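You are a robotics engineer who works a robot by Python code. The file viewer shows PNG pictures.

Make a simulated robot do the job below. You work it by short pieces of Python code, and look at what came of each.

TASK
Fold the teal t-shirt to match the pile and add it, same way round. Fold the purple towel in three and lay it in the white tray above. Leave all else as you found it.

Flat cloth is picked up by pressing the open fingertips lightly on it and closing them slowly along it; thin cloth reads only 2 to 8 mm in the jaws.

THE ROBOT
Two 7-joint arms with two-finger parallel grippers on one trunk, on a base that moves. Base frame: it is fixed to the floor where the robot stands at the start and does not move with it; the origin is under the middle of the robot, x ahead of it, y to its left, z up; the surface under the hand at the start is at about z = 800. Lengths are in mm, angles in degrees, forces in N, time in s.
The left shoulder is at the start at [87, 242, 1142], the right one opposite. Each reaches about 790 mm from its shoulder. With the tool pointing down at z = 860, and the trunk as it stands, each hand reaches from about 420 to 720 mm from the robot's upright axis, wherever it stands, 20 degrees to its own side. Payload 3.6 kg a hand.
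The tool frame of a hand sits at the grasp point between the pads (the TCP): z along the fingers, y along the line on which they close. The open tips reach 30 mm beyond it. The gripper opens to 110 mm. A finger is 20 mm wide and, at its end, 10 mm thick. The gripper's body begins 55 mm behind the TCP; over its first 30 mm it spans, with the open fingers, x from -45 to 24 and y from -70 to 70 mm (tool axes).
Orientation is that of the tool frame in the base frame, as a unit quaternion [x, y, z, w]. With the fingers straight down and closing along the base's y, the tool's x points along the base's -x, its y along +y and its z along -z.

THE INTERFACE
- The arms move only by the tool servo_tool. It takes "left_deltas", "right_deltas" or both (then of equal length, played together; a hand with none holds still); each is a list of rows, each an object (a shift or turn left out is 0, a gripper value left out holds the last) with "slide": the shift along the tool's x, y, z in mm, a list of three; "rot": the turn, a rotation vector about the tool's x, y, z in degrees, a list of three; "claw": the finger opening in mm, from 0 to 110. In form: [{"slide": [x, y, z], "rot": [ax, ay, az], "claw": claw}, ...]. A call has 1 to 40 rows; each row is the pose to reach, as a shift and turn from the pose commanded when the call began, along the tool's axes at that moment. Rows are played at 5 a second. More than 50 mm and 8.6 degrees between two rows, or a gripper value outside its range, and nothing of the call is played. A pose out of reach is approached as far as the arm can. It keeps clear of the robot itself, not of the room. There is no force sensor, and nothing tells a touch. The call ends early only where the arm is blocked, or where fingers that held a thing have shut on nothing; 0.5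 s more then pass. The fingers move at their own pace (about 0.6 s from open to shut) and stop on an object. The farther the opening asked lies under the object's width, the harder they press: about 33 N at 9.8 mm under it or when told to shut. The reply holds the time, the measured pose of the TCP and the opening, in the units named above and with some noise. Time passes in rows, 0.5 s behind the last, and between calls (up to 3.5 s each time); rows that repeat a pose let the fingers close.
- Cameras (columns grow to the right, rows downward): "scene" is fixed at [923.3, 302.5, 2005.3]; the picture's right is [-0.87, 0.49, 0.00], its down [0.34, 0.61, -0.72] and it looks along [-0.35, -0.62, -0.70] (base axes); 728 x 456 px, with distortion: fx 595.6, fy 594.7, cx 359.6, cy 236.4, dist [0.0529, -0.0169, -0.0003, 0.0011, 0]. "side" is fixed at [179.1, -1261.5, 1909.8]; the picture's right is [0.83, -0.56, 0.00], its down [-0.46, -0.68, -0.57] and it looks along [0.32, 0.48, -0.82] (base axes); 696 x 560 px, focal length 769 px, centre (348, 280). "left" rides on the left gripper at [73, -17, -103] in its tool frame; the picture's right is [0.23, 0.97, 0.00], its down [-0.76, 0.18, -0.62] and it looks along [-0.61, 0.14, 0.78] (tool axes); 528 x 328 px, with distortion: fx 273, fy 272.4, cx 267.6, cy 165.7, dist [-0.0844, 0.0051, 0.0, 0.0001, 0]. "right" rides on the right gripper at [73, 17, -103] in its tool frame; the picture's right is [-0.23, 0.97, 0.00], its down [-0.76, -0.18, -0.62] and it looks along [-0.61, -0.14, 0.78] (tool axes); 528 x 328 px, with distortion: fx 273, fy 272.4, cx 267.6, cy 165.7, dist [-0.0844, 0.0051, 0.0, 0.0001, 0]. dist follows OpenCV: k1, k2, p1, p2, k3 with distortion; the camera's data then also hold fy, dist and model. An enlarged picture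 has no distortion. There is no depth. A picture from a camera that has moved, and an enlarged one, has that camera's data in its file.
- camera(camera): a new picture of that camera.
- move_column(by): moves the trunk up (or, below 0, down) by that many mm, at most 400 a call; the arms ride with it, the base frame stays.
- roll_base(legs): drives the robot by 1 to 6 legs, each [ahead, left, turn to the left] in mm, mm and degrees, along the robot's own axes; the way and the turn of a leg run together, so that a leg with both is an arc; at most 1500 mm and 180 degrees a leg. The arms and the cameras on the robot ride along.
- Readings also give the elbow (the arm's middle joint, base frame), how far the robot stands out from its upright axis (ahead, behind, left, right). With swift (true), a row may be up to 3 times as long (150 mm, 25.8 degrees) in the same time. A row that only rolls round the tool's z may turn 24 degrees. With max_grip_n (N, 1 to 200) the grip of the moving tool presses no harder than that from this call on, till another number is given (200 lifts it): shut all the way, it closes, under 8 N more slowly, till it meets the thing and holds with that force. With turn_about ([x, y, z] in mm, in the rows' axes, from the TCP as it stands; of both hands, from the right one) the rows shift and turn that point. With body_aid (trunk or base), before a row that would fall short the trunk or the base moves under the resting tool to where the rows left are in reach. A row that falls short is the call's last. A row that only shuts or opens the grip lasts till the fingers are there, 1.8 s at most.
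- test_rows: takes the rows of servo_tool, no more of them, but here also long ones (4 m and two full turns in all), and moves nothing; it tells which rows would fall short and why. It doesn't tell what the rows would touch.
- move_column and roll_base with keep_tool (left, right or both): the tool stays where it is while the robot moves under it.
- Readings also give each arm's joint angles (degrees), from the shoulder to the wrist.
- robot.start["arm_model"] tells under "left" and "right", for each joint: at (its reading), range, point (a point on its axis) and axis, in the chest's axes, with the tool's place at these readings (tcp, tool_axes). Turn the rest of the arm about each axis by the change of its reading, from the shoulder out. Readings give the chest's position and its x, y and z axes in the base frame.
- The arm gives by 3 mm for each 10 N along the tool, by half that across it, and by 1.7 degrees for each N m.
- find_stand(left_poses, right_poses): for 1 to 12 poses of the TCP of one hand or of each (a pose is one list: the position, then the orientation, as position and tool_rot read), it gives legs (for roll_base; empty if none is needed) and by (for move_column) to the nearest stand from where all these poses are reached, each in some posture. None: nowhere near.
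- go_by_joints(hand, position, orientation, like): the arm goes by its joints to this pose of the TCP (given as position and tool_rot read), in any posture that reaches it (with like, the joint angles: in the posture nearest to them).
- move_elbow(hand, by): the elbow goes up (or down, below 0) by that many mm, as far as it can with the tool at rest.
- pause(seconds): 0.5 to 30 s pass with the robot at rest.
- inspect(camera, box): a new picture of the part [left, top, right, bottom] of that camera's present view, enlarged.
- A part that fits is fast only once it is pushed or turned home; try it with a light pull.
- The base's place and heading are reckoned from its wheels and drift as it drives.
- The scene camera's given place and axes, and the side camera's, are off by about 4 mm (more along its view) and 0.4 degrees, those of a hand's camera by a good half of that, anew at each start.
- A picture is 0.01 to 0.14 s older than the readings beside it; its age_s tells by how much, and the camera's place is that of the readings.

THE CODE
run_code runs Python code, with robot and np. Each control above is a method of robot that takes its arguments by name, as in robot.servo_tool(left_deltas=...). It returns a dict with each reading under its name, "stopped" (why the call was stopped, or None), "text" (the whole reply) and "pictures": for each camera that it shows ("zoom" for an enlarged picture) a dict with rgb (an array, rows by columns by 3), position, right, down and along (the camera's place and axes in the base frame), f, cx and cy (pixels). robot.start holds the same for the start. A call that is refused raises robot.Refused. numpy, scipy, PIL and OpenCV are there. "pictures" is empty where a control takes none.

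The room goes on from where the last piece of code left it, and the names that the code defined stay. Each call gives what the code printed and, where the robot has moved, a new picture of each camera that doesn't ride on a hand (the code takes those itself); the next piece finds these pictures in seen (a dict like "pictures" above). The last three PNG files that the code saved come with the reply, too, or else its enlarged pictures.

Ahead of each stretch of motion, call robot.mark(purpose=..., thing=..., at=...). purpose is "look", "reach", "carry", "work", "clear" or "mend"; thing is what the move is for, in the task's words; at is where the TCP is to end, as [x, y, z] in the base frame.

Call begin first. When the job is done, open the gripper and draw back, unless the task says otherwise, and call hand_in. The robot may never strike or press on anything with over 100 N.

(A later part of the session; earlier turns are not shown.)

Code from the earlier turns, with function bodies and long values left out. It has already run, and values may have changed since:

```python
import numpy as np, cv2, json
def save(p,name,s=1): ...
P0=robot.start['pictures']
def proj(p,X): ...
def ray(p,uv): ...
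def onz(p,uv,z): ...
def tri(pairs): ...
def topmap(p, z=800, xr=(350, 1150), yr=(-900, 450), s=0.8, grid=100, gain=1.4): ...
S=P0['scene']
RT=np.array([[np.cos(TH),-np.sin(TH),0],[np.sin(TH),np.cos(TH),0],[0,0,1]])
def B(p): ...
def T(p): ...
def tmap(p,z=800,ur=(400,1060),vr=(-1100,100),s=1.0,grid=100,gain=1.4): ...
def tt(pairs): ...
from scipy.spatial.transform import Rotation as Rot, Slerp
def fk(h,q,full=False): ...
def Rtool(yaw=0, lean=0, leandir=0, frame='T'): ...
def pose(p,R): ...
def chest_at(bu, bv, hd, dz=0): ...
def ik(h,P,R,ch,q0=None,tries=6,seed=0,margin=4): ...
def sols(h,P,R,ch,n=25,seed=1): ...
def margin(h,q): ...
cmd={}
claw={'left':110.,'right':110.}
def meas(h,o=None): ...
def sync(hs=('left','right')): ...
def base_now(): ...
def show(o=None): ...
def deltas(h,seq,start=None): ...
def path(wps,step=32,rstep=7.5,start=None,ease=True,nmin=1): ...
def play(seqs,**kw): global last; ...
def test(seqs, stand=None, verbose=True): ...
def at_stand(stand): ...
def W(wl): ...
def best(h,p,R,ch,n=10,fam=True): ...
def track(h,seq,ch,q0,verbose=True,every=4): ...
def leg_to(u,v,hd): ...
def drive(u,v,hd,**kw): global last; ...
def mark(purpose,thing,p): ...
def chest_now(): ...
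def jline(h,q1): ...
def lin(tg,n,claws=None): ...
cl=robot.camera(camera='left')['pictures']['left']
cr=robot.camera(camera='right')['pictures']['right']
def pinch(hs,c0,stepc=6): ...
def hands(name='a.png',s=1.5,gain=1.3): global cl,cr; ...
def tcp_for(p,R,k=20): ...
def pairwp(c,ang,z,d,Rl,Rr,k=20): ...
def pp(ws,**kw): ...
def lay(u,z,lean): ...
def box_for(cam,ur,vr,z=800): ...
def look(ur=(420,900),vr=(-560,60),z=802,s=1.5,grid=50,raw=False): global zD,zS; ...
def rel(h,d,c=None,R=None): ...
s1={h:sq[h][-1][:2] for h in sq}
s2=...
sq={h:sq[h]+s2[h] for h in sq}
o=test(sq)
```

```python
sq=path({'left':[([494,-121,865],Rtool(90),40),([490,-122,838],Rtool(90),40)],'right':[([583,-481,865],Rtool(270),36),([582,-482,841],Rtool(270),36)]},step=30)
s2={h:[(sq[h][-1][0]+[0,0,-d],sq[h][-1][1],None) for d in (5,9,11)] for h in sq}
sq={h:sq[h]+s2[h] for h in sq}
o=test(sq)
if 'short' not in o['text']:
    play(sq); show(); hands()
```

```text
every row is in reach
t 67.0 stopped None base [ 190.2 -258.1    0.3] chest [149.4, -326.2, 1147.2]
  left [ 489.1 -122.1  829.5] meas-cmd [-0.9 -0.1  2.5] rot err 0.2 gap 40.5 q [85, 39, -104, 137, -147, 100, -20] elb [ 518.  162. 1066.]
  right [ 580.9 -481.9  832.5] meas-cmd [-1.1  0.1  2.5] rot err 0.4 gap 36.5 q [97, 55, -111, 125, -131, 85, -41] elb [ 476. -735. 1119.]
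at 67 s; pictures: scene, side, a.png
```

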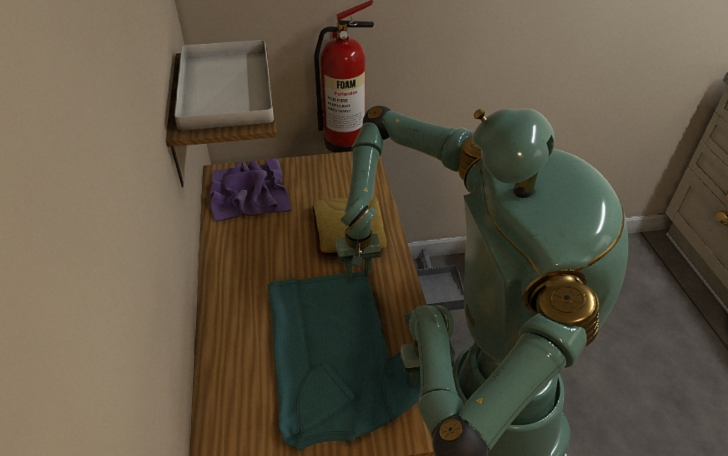

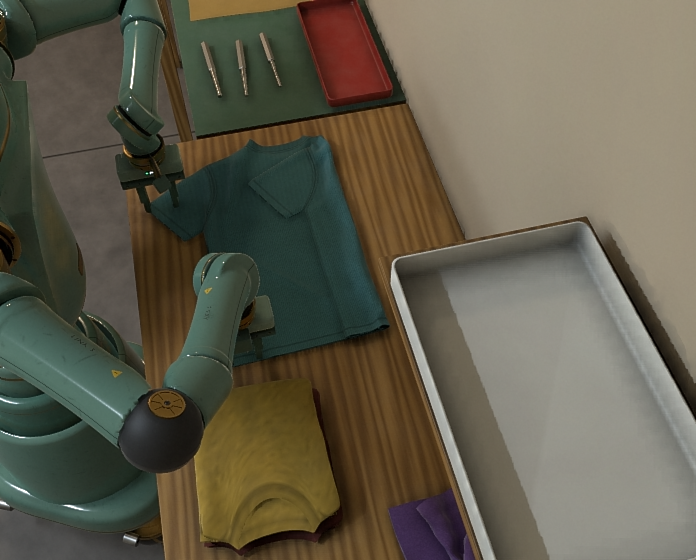

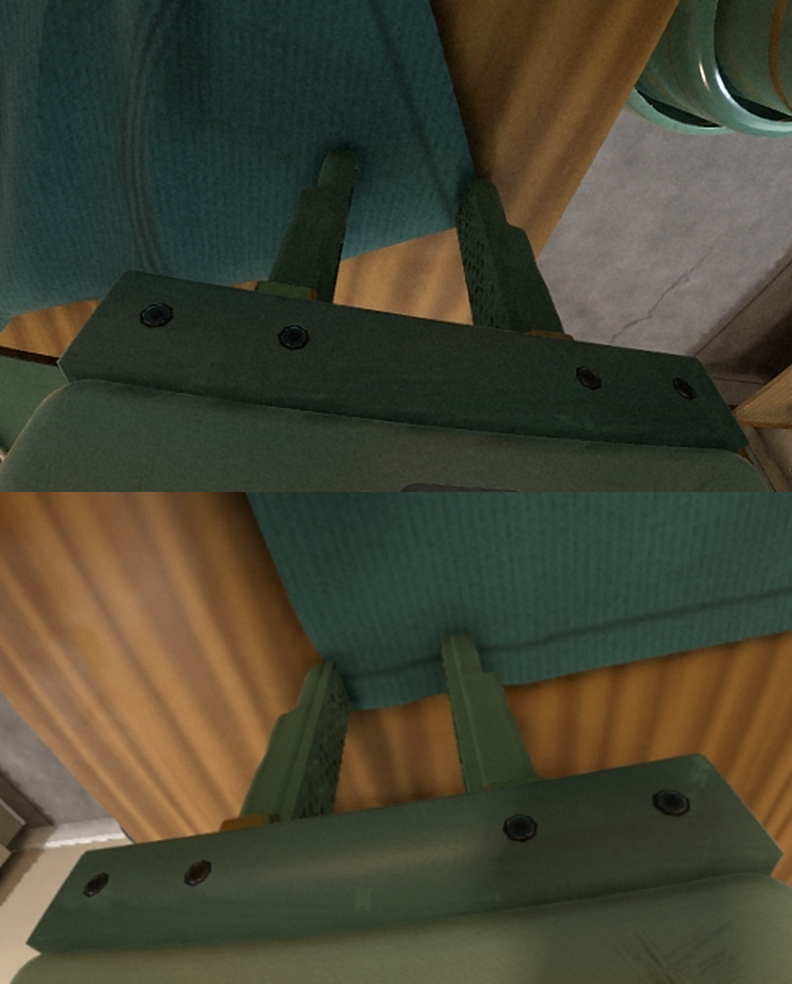

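```python
def pinch(hs,n=8,dz=-0.8,shift=None):
    sq={}
    for h in hs:
        cs=list(np.linspace(claw[h],0,n+1)[1:])+[0,0]
        d=np.array([0,0,dz],float)+(B(shift[h]) if shift and h in shift else 0)
        sq[h]=[(cmd[h][0]+d*min(1,(i+1)/n),cmd[h][1],float(c)) for i,c in enumerate(cs)]
    play(sq)
pinch(['left','right'],7); show(); hands('c.png'); look()
```

```text
STOPPED time: 70.2
left_position: [418.1, -282.7, 830.2]
left_tool_rot: [-0.576, 0.818, -0.003, -0.001]
left_finger_gap: 6.0
left_joint angles: [85.0, 39.0, -103.9, 137.4, -147.1, 100.1, -19.6]
left_elbow: [541.1, -24.1, 1065.9]
right_position: [381.5, -651.3, 833.0]
right_tool_rot: [0.819, 0.574, 0.0, 0.001]
right_finger_gap: 4.0
right_joint angles: [96.8, 54.8, -110.5, 125.0, -131.0, 85.7, -41.2]
right_elbow: [197.0, -852.9, 1118.8]
left joints allow a turn about the tool's z of: [190.0, -210.0]
right joints allow a turn about the tool's z of: [240.0, -140.0]
trunk travel left (down, up): [-260.0, 503.0]
robot x, y, heading: [90.6, -307.6, -19.7]
stands out: [450.0, 310.0, 480.0, 550.0]
chest position: [149.9, -326.4, 1146.7]
chest axes: [[0.9262, -0.328, -0.1859], [0.3339, 0.9426, 0.0], [0.1752, -0.062, 0.9826]]
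stopped in row 6 (right hand): the held thing left the tool; the commanded pose is now the measured one
t 70.2 stopped stopped in row 6 (right hand): the held thing left the tool; the commanded pose is now the measured one base [ 190.3 -258.1    0.3] chest [149.9, -326.4, 1146.7]
  left [ 489.6 -122.7  830.2] meas-cmd [0. 0. 0.] rot err 0.0 gap 6.0 q [85, 39, -104, 137, -147, 100, -20] elb [ 517.  162. 1066.]
  right [ 581.3 -481.5  833. ] meas-cmd [0. 0. 0.] rot err 0.0 gap 4.0 q [97, 55, -110, 125, -131, 86, -41] elb [ 477. -734. 1119.]
at 70 s; pictures: scene, side, c.png, a.png, b.png
```

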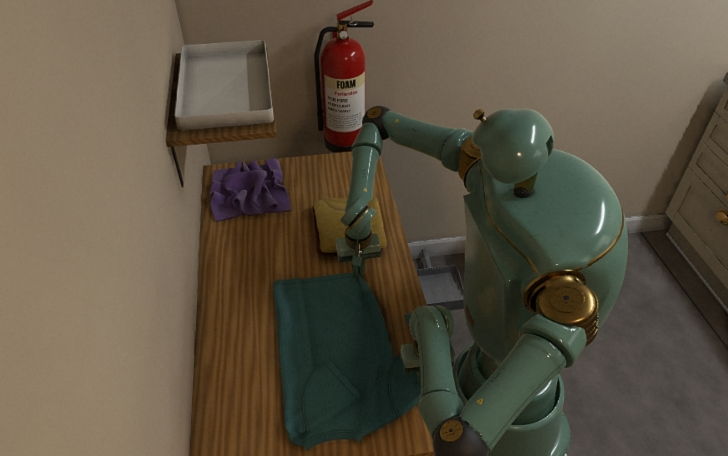

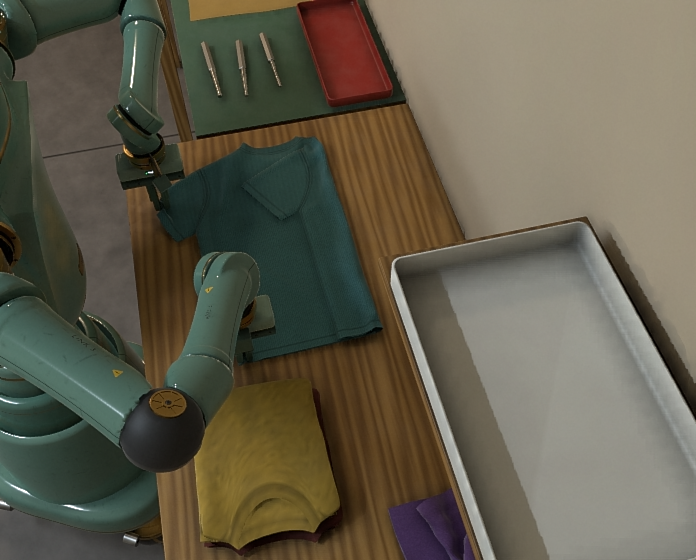

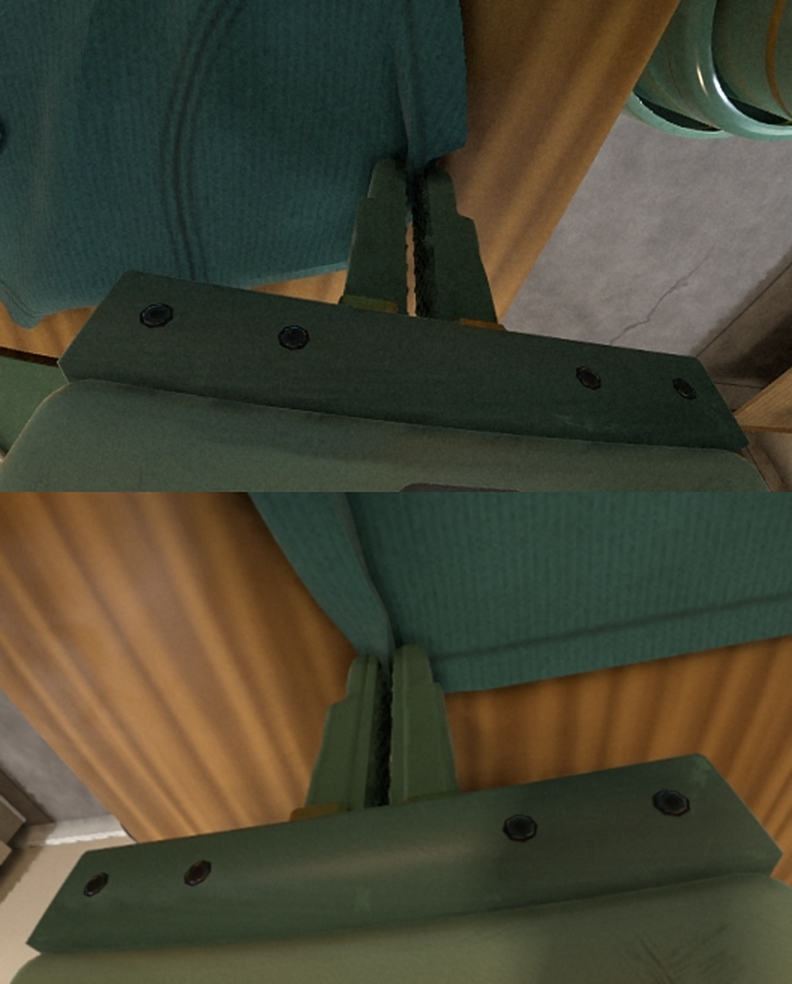

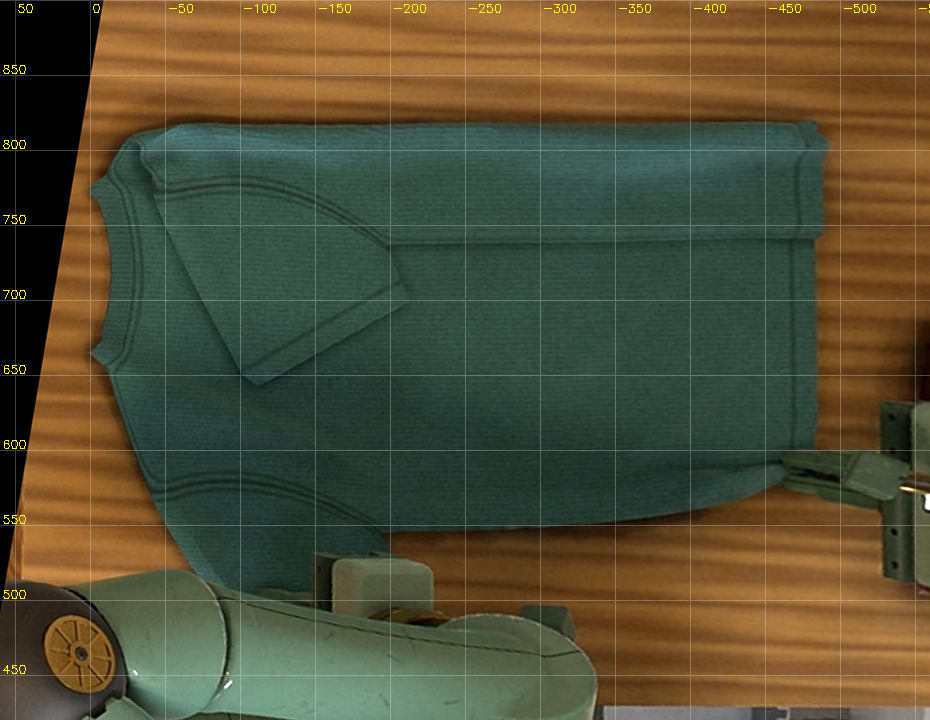

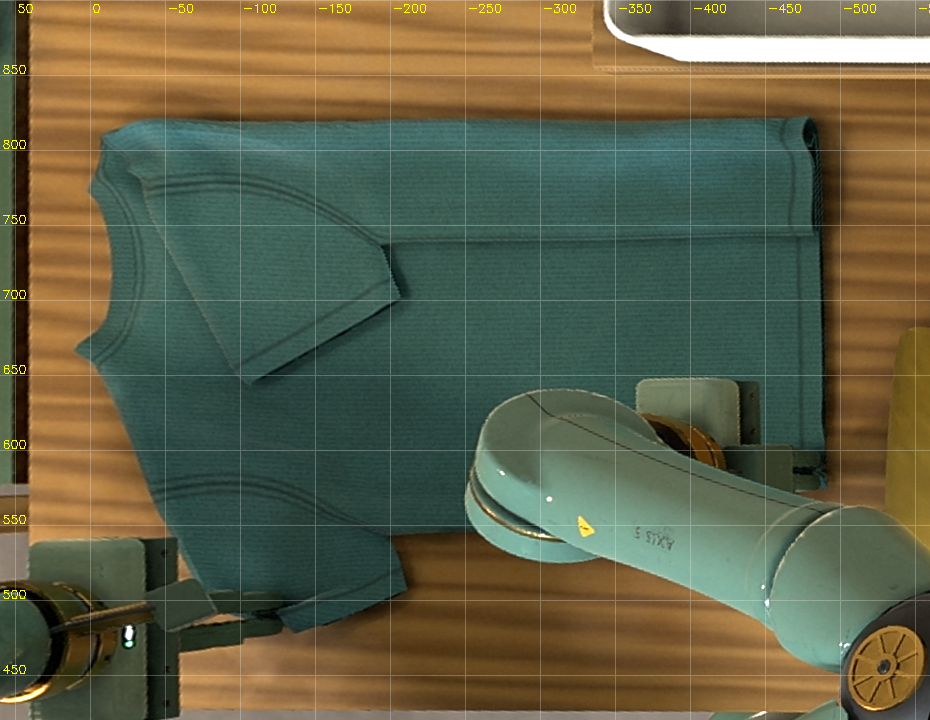

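```python
mark('work','teal t-shirt',[755,-122,842])
def tipwp(p,R,c=None): return (tcp_for(p,R,30),R,c)
claw.update(left=0,right=0)
s0={h:[(cmd[h][0]+[0,0,-1],cmd[h][1],0),(cmd[h][0]+[0,0,-0.5],cmd[h][1],0),(cmd[h][0],cmd[h][1],0)] for h in cmd}
s1=path({'left':[tipwp([505,-122,840],Rtool(90,-2,0)),tipwp([560,-122,892],Rtool(90,-8,0))],
         'right':[tipwp([584,-482,817],Rtool(270,-6,0)),tipwp([598,-482,832],Rtool(270,-16,0))]},step=20)
sq={h:s0[h]+s1[h] for h in s0}; test(sq); play(sq); show(); hands()
```

```text
every row is in reach
t 73.1 stopped None base [ 190.2 -258.1    0.3] chest [150.0, -326.5, 1146.8]
  left [ 564.2 -121.9  920.7] meas-cmd [ 0.   0.1 -1. ] rot err 0.2 gap 3.5 q [97, 39, -93, 123, -121, 107, -40] elb [ 530.  161. 1127.]
  right [ 607.5 -482.5  860.4] meas-cmd [ 1.2 -0.5 -0.4] rot err 0.2 gap 3.8 q [101, 48, -109, 108, -111, 96, -61] elb [ 503. -710. 1134.]
at 73 s; pictures: scene, side, a.png
```

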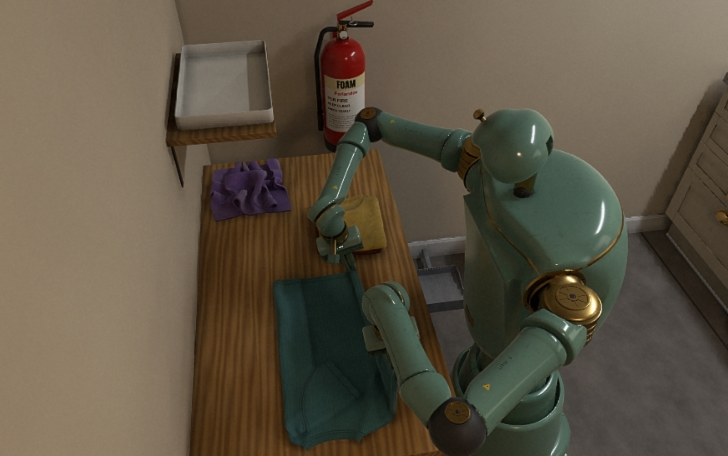

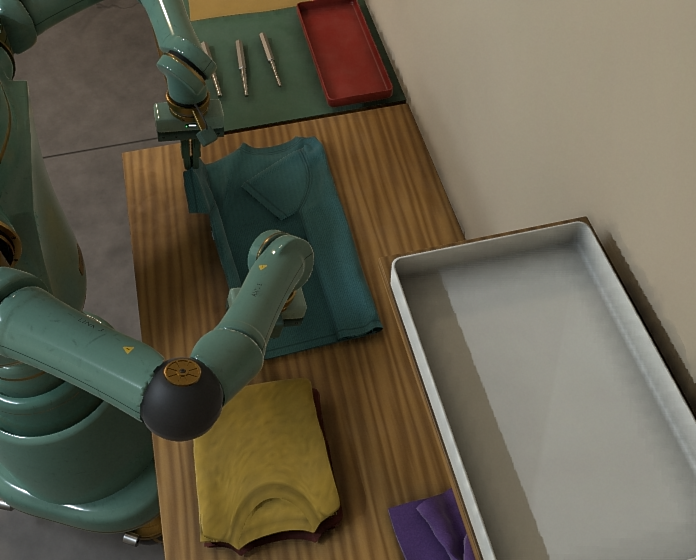

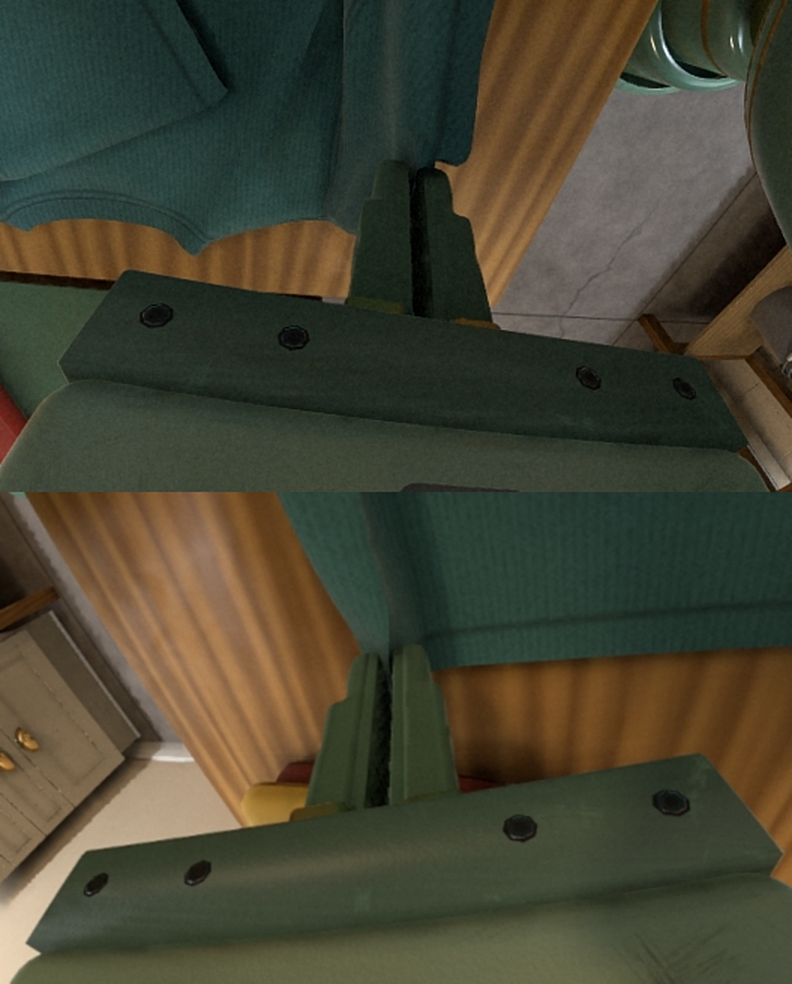

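```python
sq=path({'left':[tipwp([630,-122,900],Rtool(90,-14,0)),tipwp([700,-122,865],Rtool(90,-20,0)),tipwp([742,-122,820],Rtool(90,-24,0))],
         'right':[tipwp([615,-482,836],Rtool(270,-25,0)),tipwp([632,-482,830],Rtool(270,-34,0)),tipwp([643,-482,819],Rtool(270,-40,0))]},step=22)
o=test(sq)
if 'short' not in o['text']: play(sq); show(); hands('c.png'); look()
```

```text
every row is in reach
t 76.2 stopped None base [ 190.2 -258.1    0.3] chest [150.4, -326.6, 1146.8]
  left [ 754.6 -122.1  846.1] meas-cmd [ 0.4 -0.1 -1.3] rot err 0.3 gap 3.5 q [94, 7, -106, 40, -108, 116, -98] elb [ 579.   -0. 1097.]
  right [ 663.1 -482.8  841.4] meas-cmd [ 0.8 -0.8 -0.6] rot err 0.4 gap 3.8 q [97, 28, -116, 67, -98, 118, -97] elb [ 561. -618. 1114.]
at 76 s; pictures: scene, side, c.png, a.png, b.png
```

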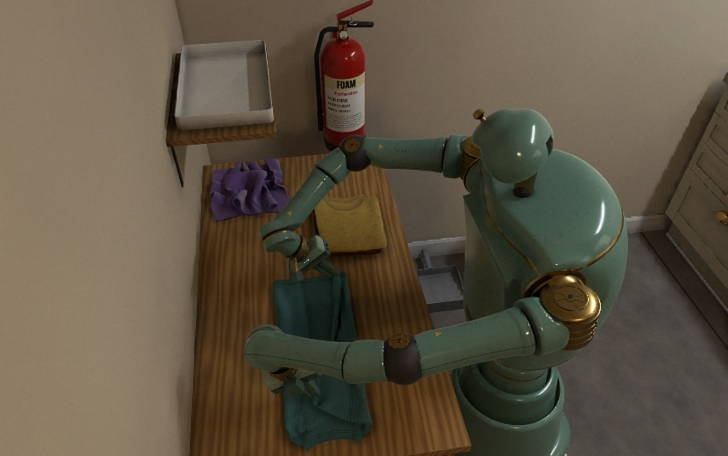

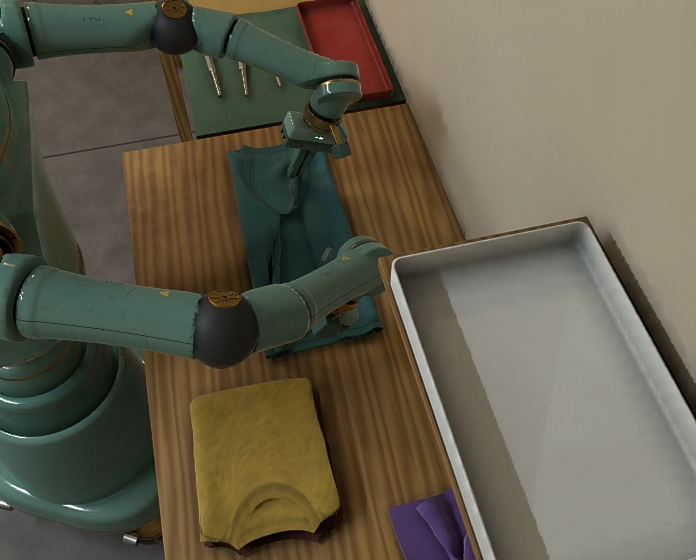

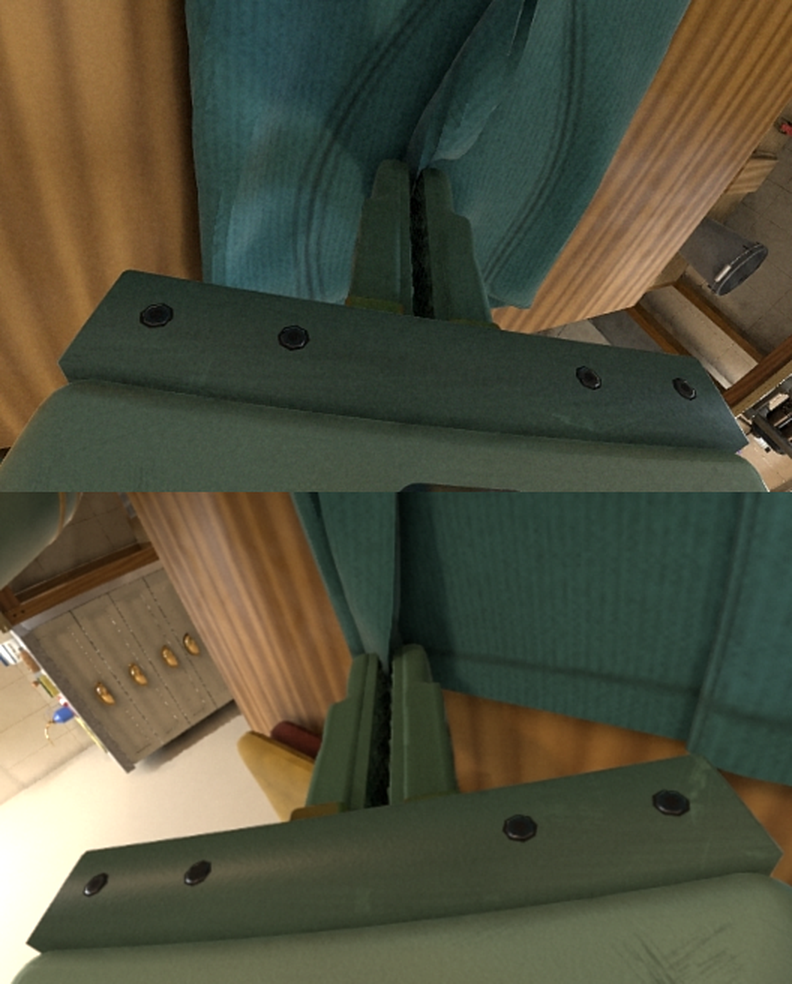

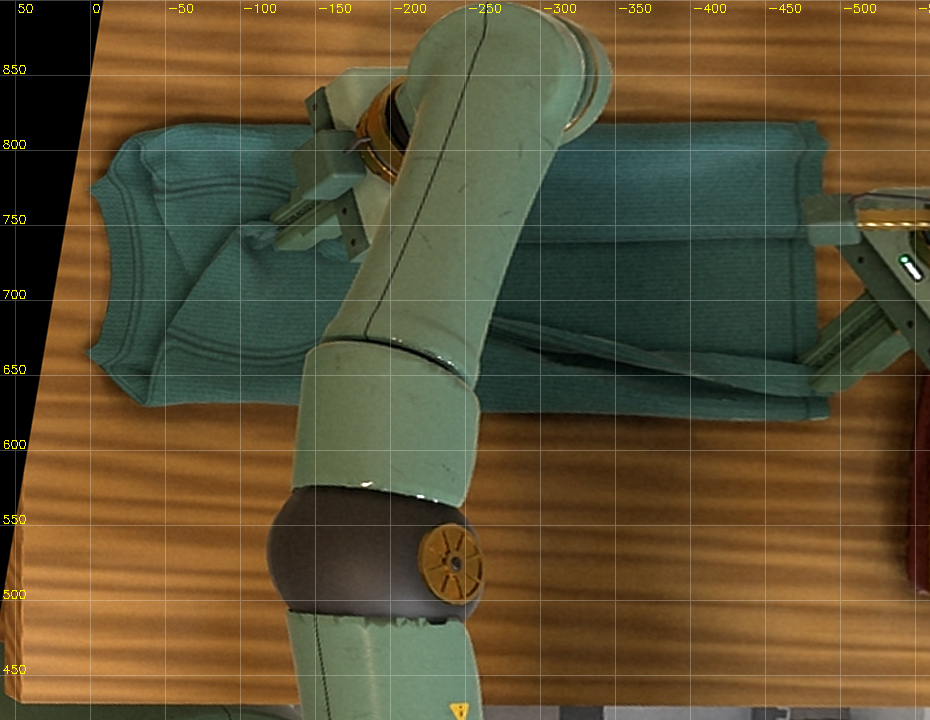

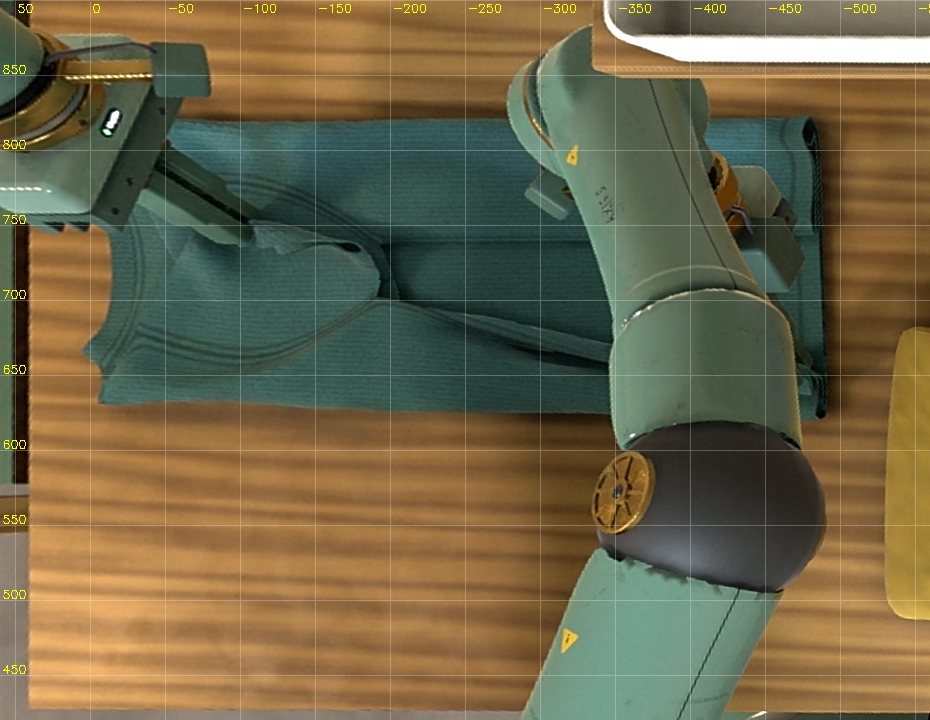

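```python
def tips(h,l):
    return [(B(tcp_for(p,R,30)),R,c) for p,R,c in l]
mark('clear','teal t-shirt',[770,-122,920])
sq={'left':tips('left',[([742,-122,818],Rtool(90,-24,0),None),([742,-122,816],Rtool(90,-24,0),None),([743,-122,817],Rtool(90,-24,0),12),([746,-122,818],Rtool(90,-23,0),22),([754,-122,819],Rtool(90,-20,0),None),([768,-122,820],Rtool(90,-15,0),None),([782,-122,824],Rtool(90,-10,0),None),([794,-122,838],Rtool(90,-5,0),30),([798,-124,862],Rtool(90,-2,0),None),([796,-128,885],Rtool(90,0,0),None)]),
    'right':tips('right',[([649,-482,818],Rtool(270,-40,0),None),([654,-482,817],Rtool(270,-40,0),None),([655,-482,819],Rtool(270,-40,0),12),([658,-482,821],Rtool(270,-38,0),22),([667,-482,820],Rtool(270,-32,0),None),([681,-482,819],Rtool(270,-25,0),None),([696,-482,820],Rtool(270,-18,0),None),([708,-482,834],Rtool(270,-11,0),30),([708,-484,860],Rtool(270,-5,0),None),([700,-488,885],Rtool(270,0,0),None)])}
o=test(sq)
if 'short' not in o['text']: play(sq); show(); hands('c.png'); look()
```

```text
every row is in reach
t 78.9 stopped None base [ 190.2 -258.1    0.3] chest [150.4, -326.7, 1146.7]
  left [ 796.6 -128.2  913.3] meas-cmd [ 0.6 -0.2 -1.7] rot err 0.3 gap 30.0 q [102, 17, -100, 64, -115, 98, -75] elb [ 576.   55. 1143.]
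  right [ 700.6 -488.8  913.9] meas-cmd [ 0.6 -0.8 -1.1] rot err 0.4 gap 30.0 q [108, 46, -107, 101, -115, 93, -63] elb [ 511. -701. 1164.]
at 79 s; pictures: scene, side, c.png, a.png, b.png
```

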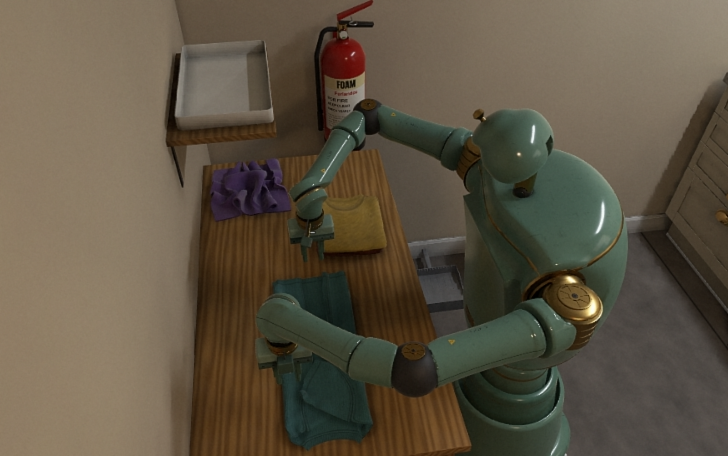

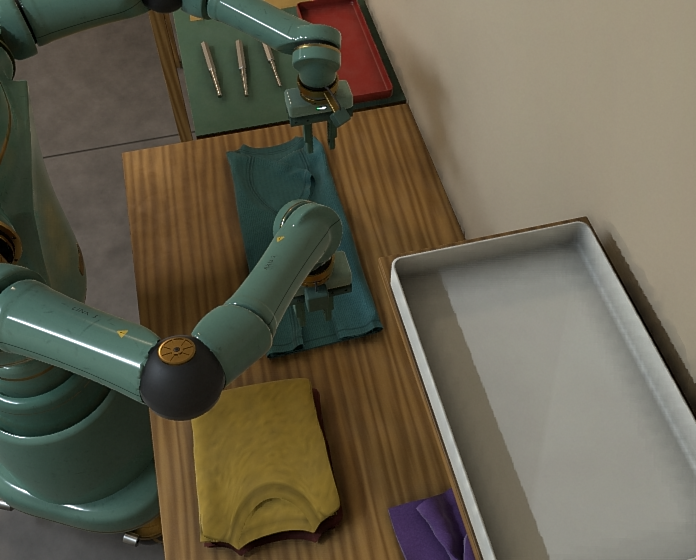

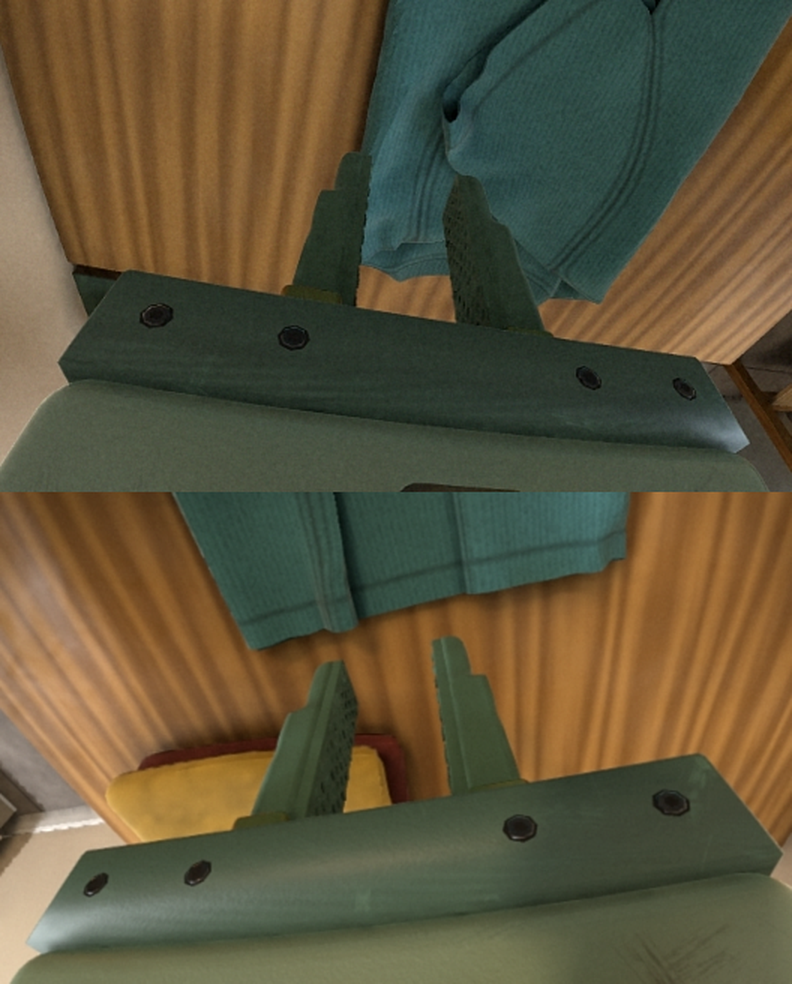

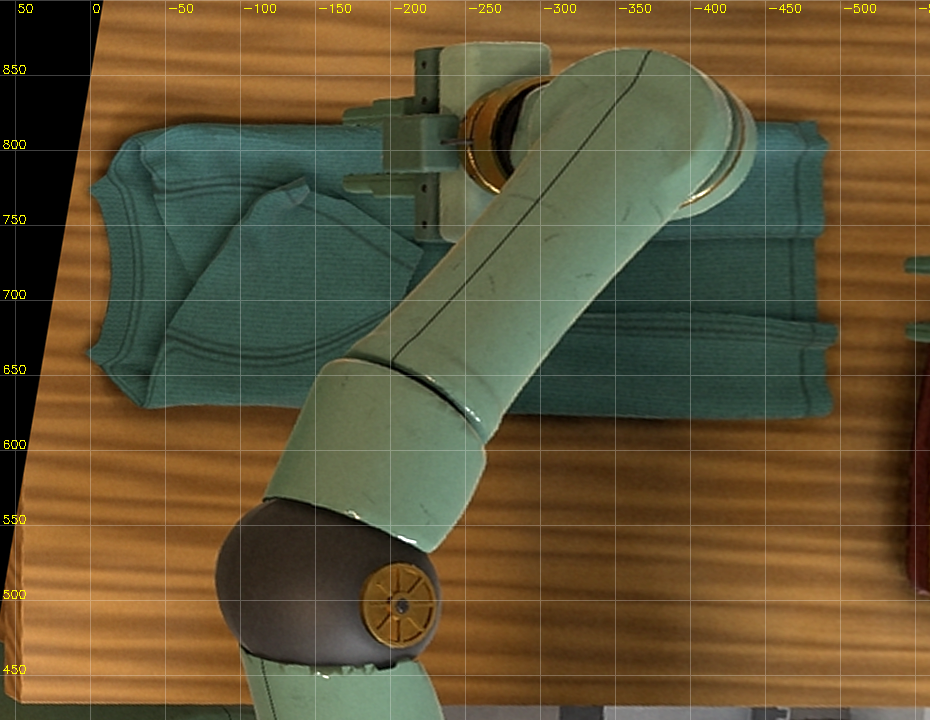

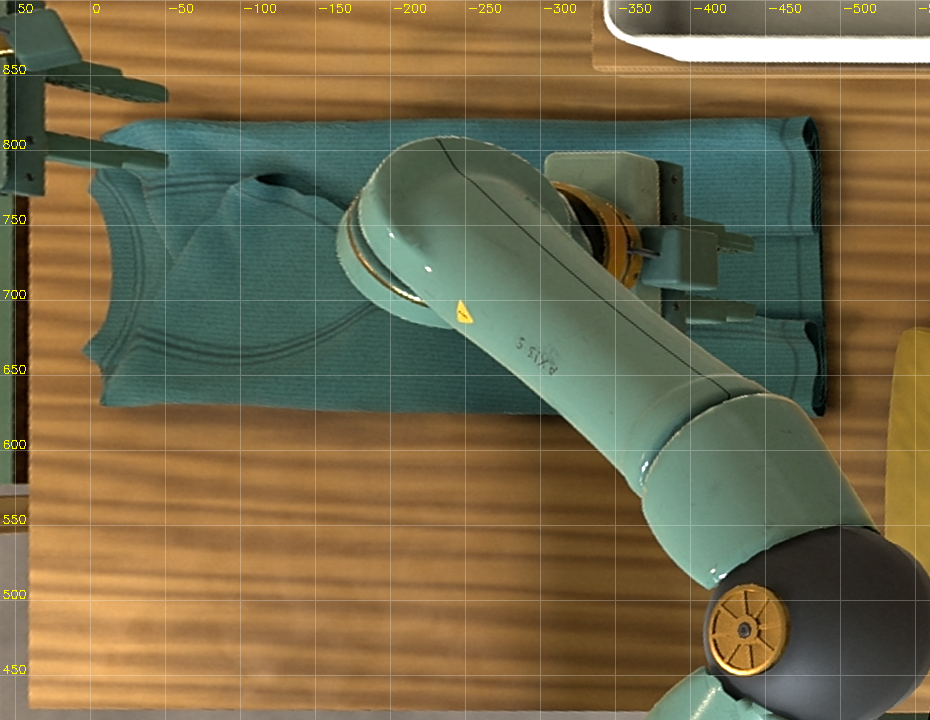

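```python
for uv in [(345,8),(340,80)]: print('foot',T(onz(P0['left'],(uv[0]/1.5,uv[1]/1.5),0)).round())
print('ext',T(onz(S,(345,150),500)).round(),T(onz(S,(345,150),600)).round(),T(onz(S,(345,150),700)).round())
def R2(yaw,lu=0,lv=0):
    # lean lu: tip toward +u ; then lean lv: tip toward +v
    return RT@Rot.from_euler('x',lv,degrees=True).as_matrix()@Rot.from_euler('y',-lu,degrees=True).as_matrix()@RT.T@Rtool(yaw)
print(T(R2(0,20,0)[:,2]).round(2),T(R2(0,0,20)[:,2]).round(2))
def TW(l): return [(B(tcp_for(p,R,30)),R,None) for p,R in l]
for st_ in [(195,-410,0.3),(195,-390,-5)]:
    print(st_)
    test({'left':TW([([800,-370,880],R2(135,6)),([800,-456,860],R2(180,12)),([800,-456,802],R2(180,12)),([800,-420,900],R2(180,12,-5)),([800,-370,960],R2(180,12,-10)),([800,-282,830],R2(180,10,-35)),([800,-230,830],R2(180,10,-15))]),
          'right':TW([([660,-580,880],R2(315,6)),([636,-457,860],R2(360,15)),([636,-457,804],R2(360,15)),([636,-420,900],R2(360,15,-5)),([636,-370,960],R2(360,20,-10)),([636,-282,830],R2(360,25,-35)),([636,-230,830],R2(360,25,-15))])},st_)
```

```text
foot [460.   5.   0.]
foot [610.  76.   0.]
ext [  480. -1455.   500.] [  499. -1319.   600.] [  518. -1182.   700.]
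[ 0.34  0.   -0.94] [-0.    0.34 -0.94]
(195, -410, 0.3)
right hand would fall short: row 6, 7 (row 6: joint 2, 5 at its end (1 is at the shoulder); short by 48.0 mm and 8.0 degrees; no clear posture reaches the last pose from here; it does with the base 71.0 mm ahead and 71.0 to the left; it does with the tool turned by [13.0, 7.0, 2.0] degrees about the base axes; with body_aid the robot looks for a place from which the rows are in reach)
(195, -390, -5)
right hand would fall short: row 6, 7 (row 6: joint 2, 5 at its end (1 is at the shoulder); short by 59.0 mm and 10.0 degrees; no clear posture reaches the last pose from here; it does with the base 71.0 mm ahead and 71.0 to the left; it does with the tool turned by [14.0, -2.0, 6.0] degrees about the base axes; with body_aid the robot looks for a place from which the rows are in reach)
at 79 s; pictures: scene, side
```

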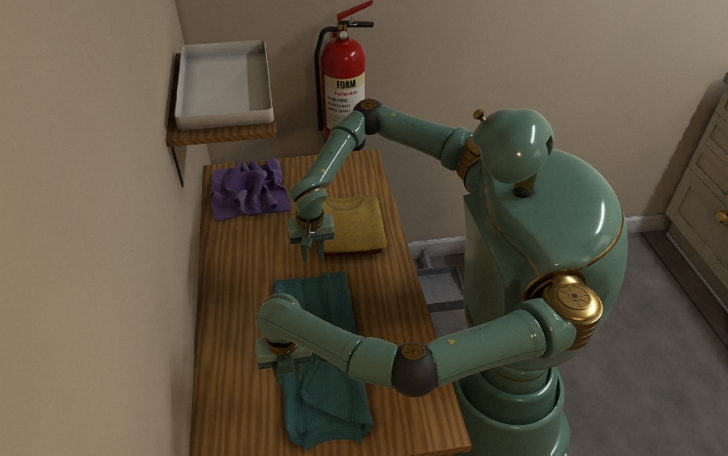

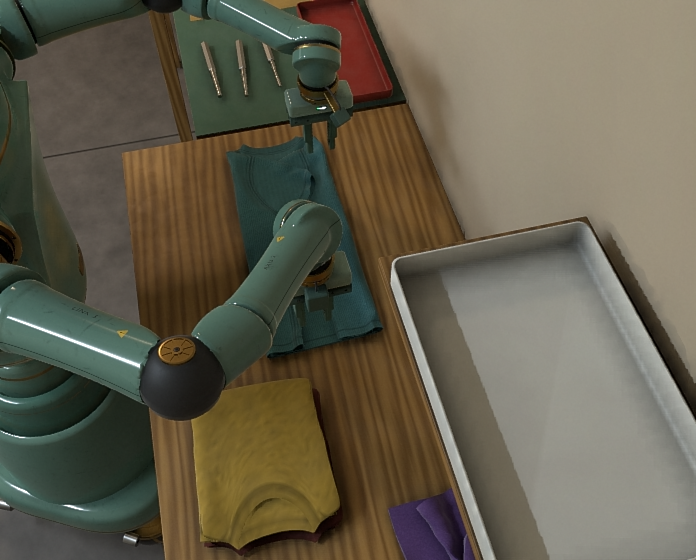

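```python
def short(o):
    t=o['text']; return 'OK' if 'short' not in t else ' | '.join(l[:130] for l in t.split('\n') if 'short' in l)
for hd,bv0 in [(8,-430),(14,-460)]:
  for lu,lv in [(15,-20),(15,-30),(5,-25),(25,-25)]:
    sh=bv0+212   # the roll at the top of the arc
    o=test({'left':TW([([800,-370,880],R2(135,6)),([800,-456,860],R2(180,12)),([800,-456,802],R2(180,12)),([800,-420,900],R2(180,12,-5)),([800,-370,960],R2(180,12,-10)),([800,-72+sh,830],R2(180,12,lv)),([800,-25+sh,830],R2(180,12,-10))]),
          'right':TW([([660,-580,880],R2(315,6)),([636,-457,860],R2(360,15)),([636,-457,804],R2(360,15)),([636,-420,900],R2(360,15,-5)),([636,-370,960],R2(360,lu,-10)),([636,-72+sh,830],R2(360,lu,lv)),([636,-25+sh,830],R2(360,lu,-10))])},(187,bv0,hd),False)
    print(hd,lu,lv,short(o))
```

```text
8 15 -20 left hand would fall short: row 3 (row 3: joint 2 at its end (1 is at the shoulder); short by 20.0 mm and 0.0 degrees; another pos
8 15 -30 left hand would fall short: row 3 (row 3: joint 2 at its end (1 is at the shoulder); short by 20.0 mm and 0.0 degrees; another pos | right hand would fall short: row 6 (row 6: joint 2 at its end (1 is at the shoulder); short by 5.0 mm and 1.0 degrees; another pos
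8 5 -25 left hand would fall short: row 3 (row 3: joint 2 at its end (1 is at the shoulder); short by 20.0 mm and 0.0 degrees; another pos
8 25 -25 left hand would fall short: row 3 (row 3: joint 2 at its end (1 is at the shoulder); short by 20.0 mm and 0.0 degrees; another pos
14 15 -20 left hand would fall short: row 2, 3, 4 (row 2: joint 2 at its end (1 is at the shoulder); short by 30.0 mm and 16.0 degrees; anot
14 15 -30 left hand would fall short: row 2, 3, 4 (row 2: joint 2 at its end (1 is at the shoulder); short by 30.0 mm and 16.0 degrees; anot
14 5 -25 left hand would fall short: row 2, 3, 4, 7 (row 2: joint 2 at its end (1 is at the shoulder); short by 30.0 mm and 16.0 degrees; a | right hand would fall short: row 6, 7 (row 6: the arm would meet the other arm; short by 87.0 mm and 9.0 degrees; another posture 
14 25 -25 left hand would fall short: row 2, 3, 4 (row 2: joint 2 at its end (1 is at the shoulder); short by 30.0 mm and 16.0 degrees; anot
at 79 s; pictures: scene, side
```

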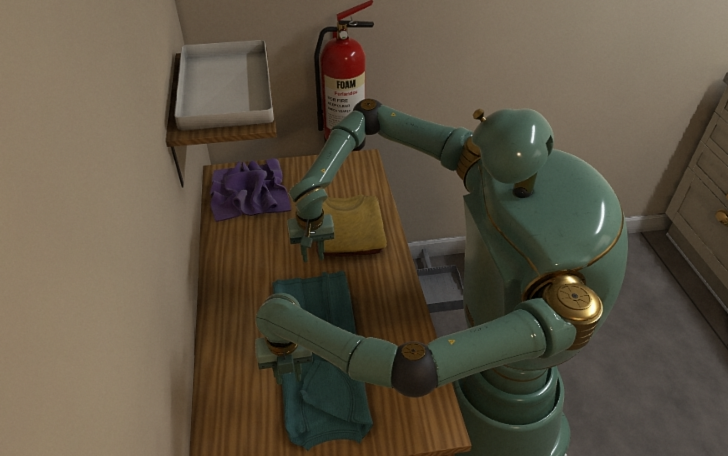

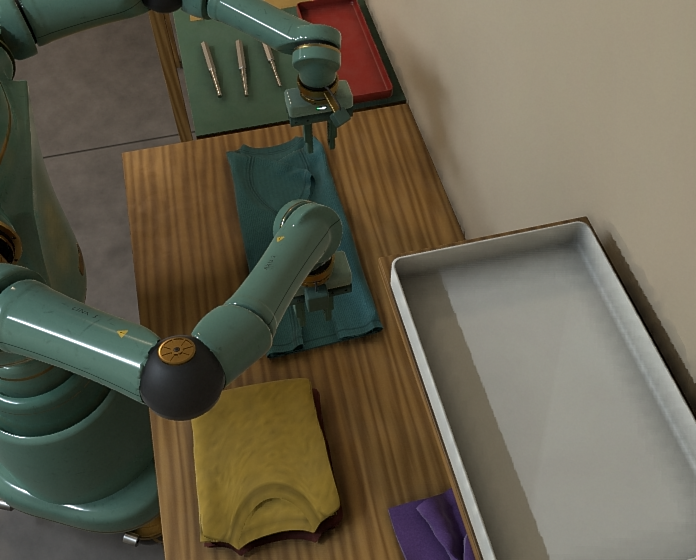

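```python
for hd,bv0,ll in [(8,-465,14),(7,-450,16)]:
    lu,lv=15,-26; sh=bv0+212
    o=test({'left':TW([([800,-370,880],R2(135,6)),([803,-456,860],R2(180,ll)),([803,-456,800],R2(180,ll)),([800,-420,900],R2(180,ll,-5)),([800,-390,920],R2(180,ll,-10)),([800,-72+sh,830],R2(180,ll,lv)),([800,-25+sh,830],R2(180,ll,-10)),([800,-60+sh,900],R2(180,ll,0)),([800,-235+sh,860],R2(180,ll,12)),([800,-235+sh,800],R2(180,ll,12))]),
          'right':TW([([660,-580,880],R2(315,6)),([636,-457,860],R2(360,15)),([636,-457,804],R2(360,15)),([636,-420,900],R2(360,15,-5)),([636,-390,920],R2(360,lu,-10)),([636,-72+sh,830],R2(360,lu,lv)),([636,-25+sh,830],R2(360,lu,-10)),([636,-60+sh,900],R2(360,lu,0)),([645,-235+sh,860],R2(360,lu,12)),([645,-235+sh,800],R2(360,lu,12))])},(190,bv0,hd),False)
    print(hd,bv0,short(o))
print(at_stand((190,-465,8))['left'][0]@RT,at_stand((190,-465,8))['right'][0]@RT)
```

```text
8 -465 left hand would fall short: row 9, 10 (row 9: joint 2 at its end (1 is at the shoulder); short by 18.0 mm and 1.0 degrees; the las
7 -450 left hand would fall short: row 9, 10 (row 9: joint 2 at its end (1 is at the shoulder); short by 5.0 mm and 0.0 degrees; the last
[ 772.85932231 -254.91397183  915.        ] [ 725.95996189 -624.53059752  915.        ]
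at 79 s; pictures: scene, side
```

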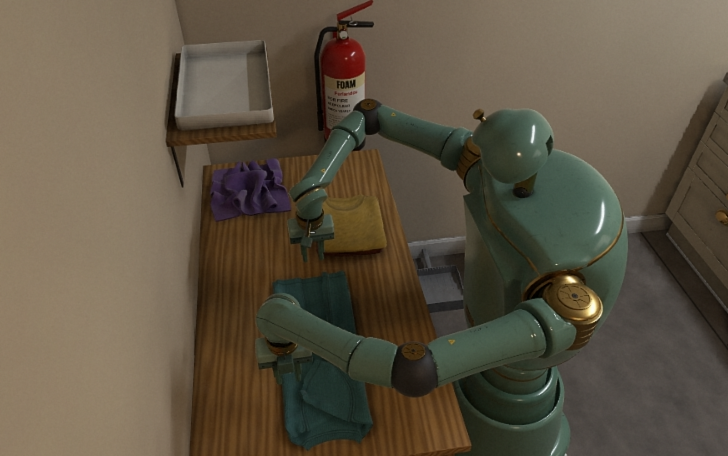

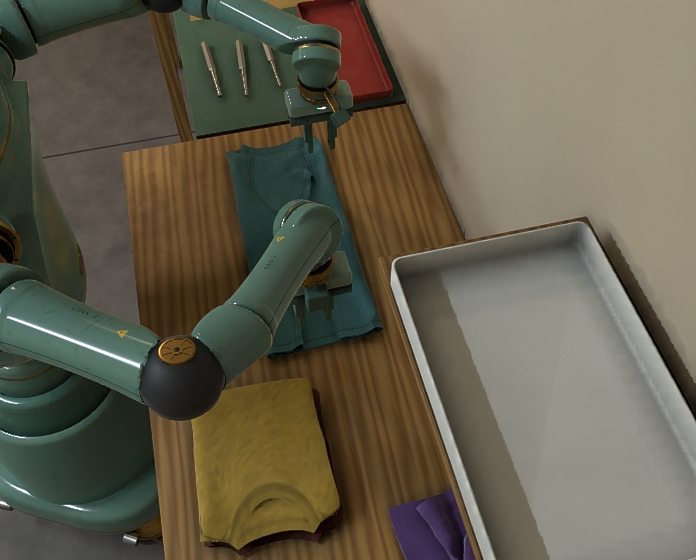

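```python
mark('reach','teal t-shirt',[632,-457,833])
RL=R2(180,15); RR=R2(360,15)
sq=path({'left':[tipwp([812,-270,880],R2(173,15),44)],'right':[tipwp([636,-462,872],RR,44)]},step=30)
o=test(sq)
if 'short' not in o['text']:
    play(sq); drive(190,-460,7.5,keep_tool='right'); hands('c.png')
    save(np.hstack([tmap(cl,z=806,ur=(580,880),vr=(-560,-300),s=1.8,grid=50),tmap(cr,z=808,ur=(580,880),vr=(-560,-300),s=1.8,grid=50)]),'a.png')
```

```text
every row is in reach
leg [ -14.  -201.6    7.2]
t 87.9 stopped None base [ 186.3 -456.8    7.4] chest [86.1, -508.6, 1147.2]
  left [ 803.  -392.9  908.5] meas-cmd [0. 0. 0.] rot err 0.0 gap 44.0 q [94, 0, -89, 60, -138, 96, 24] elb [ 552. -191. 1107.]
  right [ 630.9 -461.6  899.8] meas-cmd [0. 0. 0.] rot err 0.0 gap 44.0 q [110, 21, -112, 118, -131, 88, -98] elb [ 613. -732. 1183.]
at 88 s; pictures: scene, side, c.png, a.png
```

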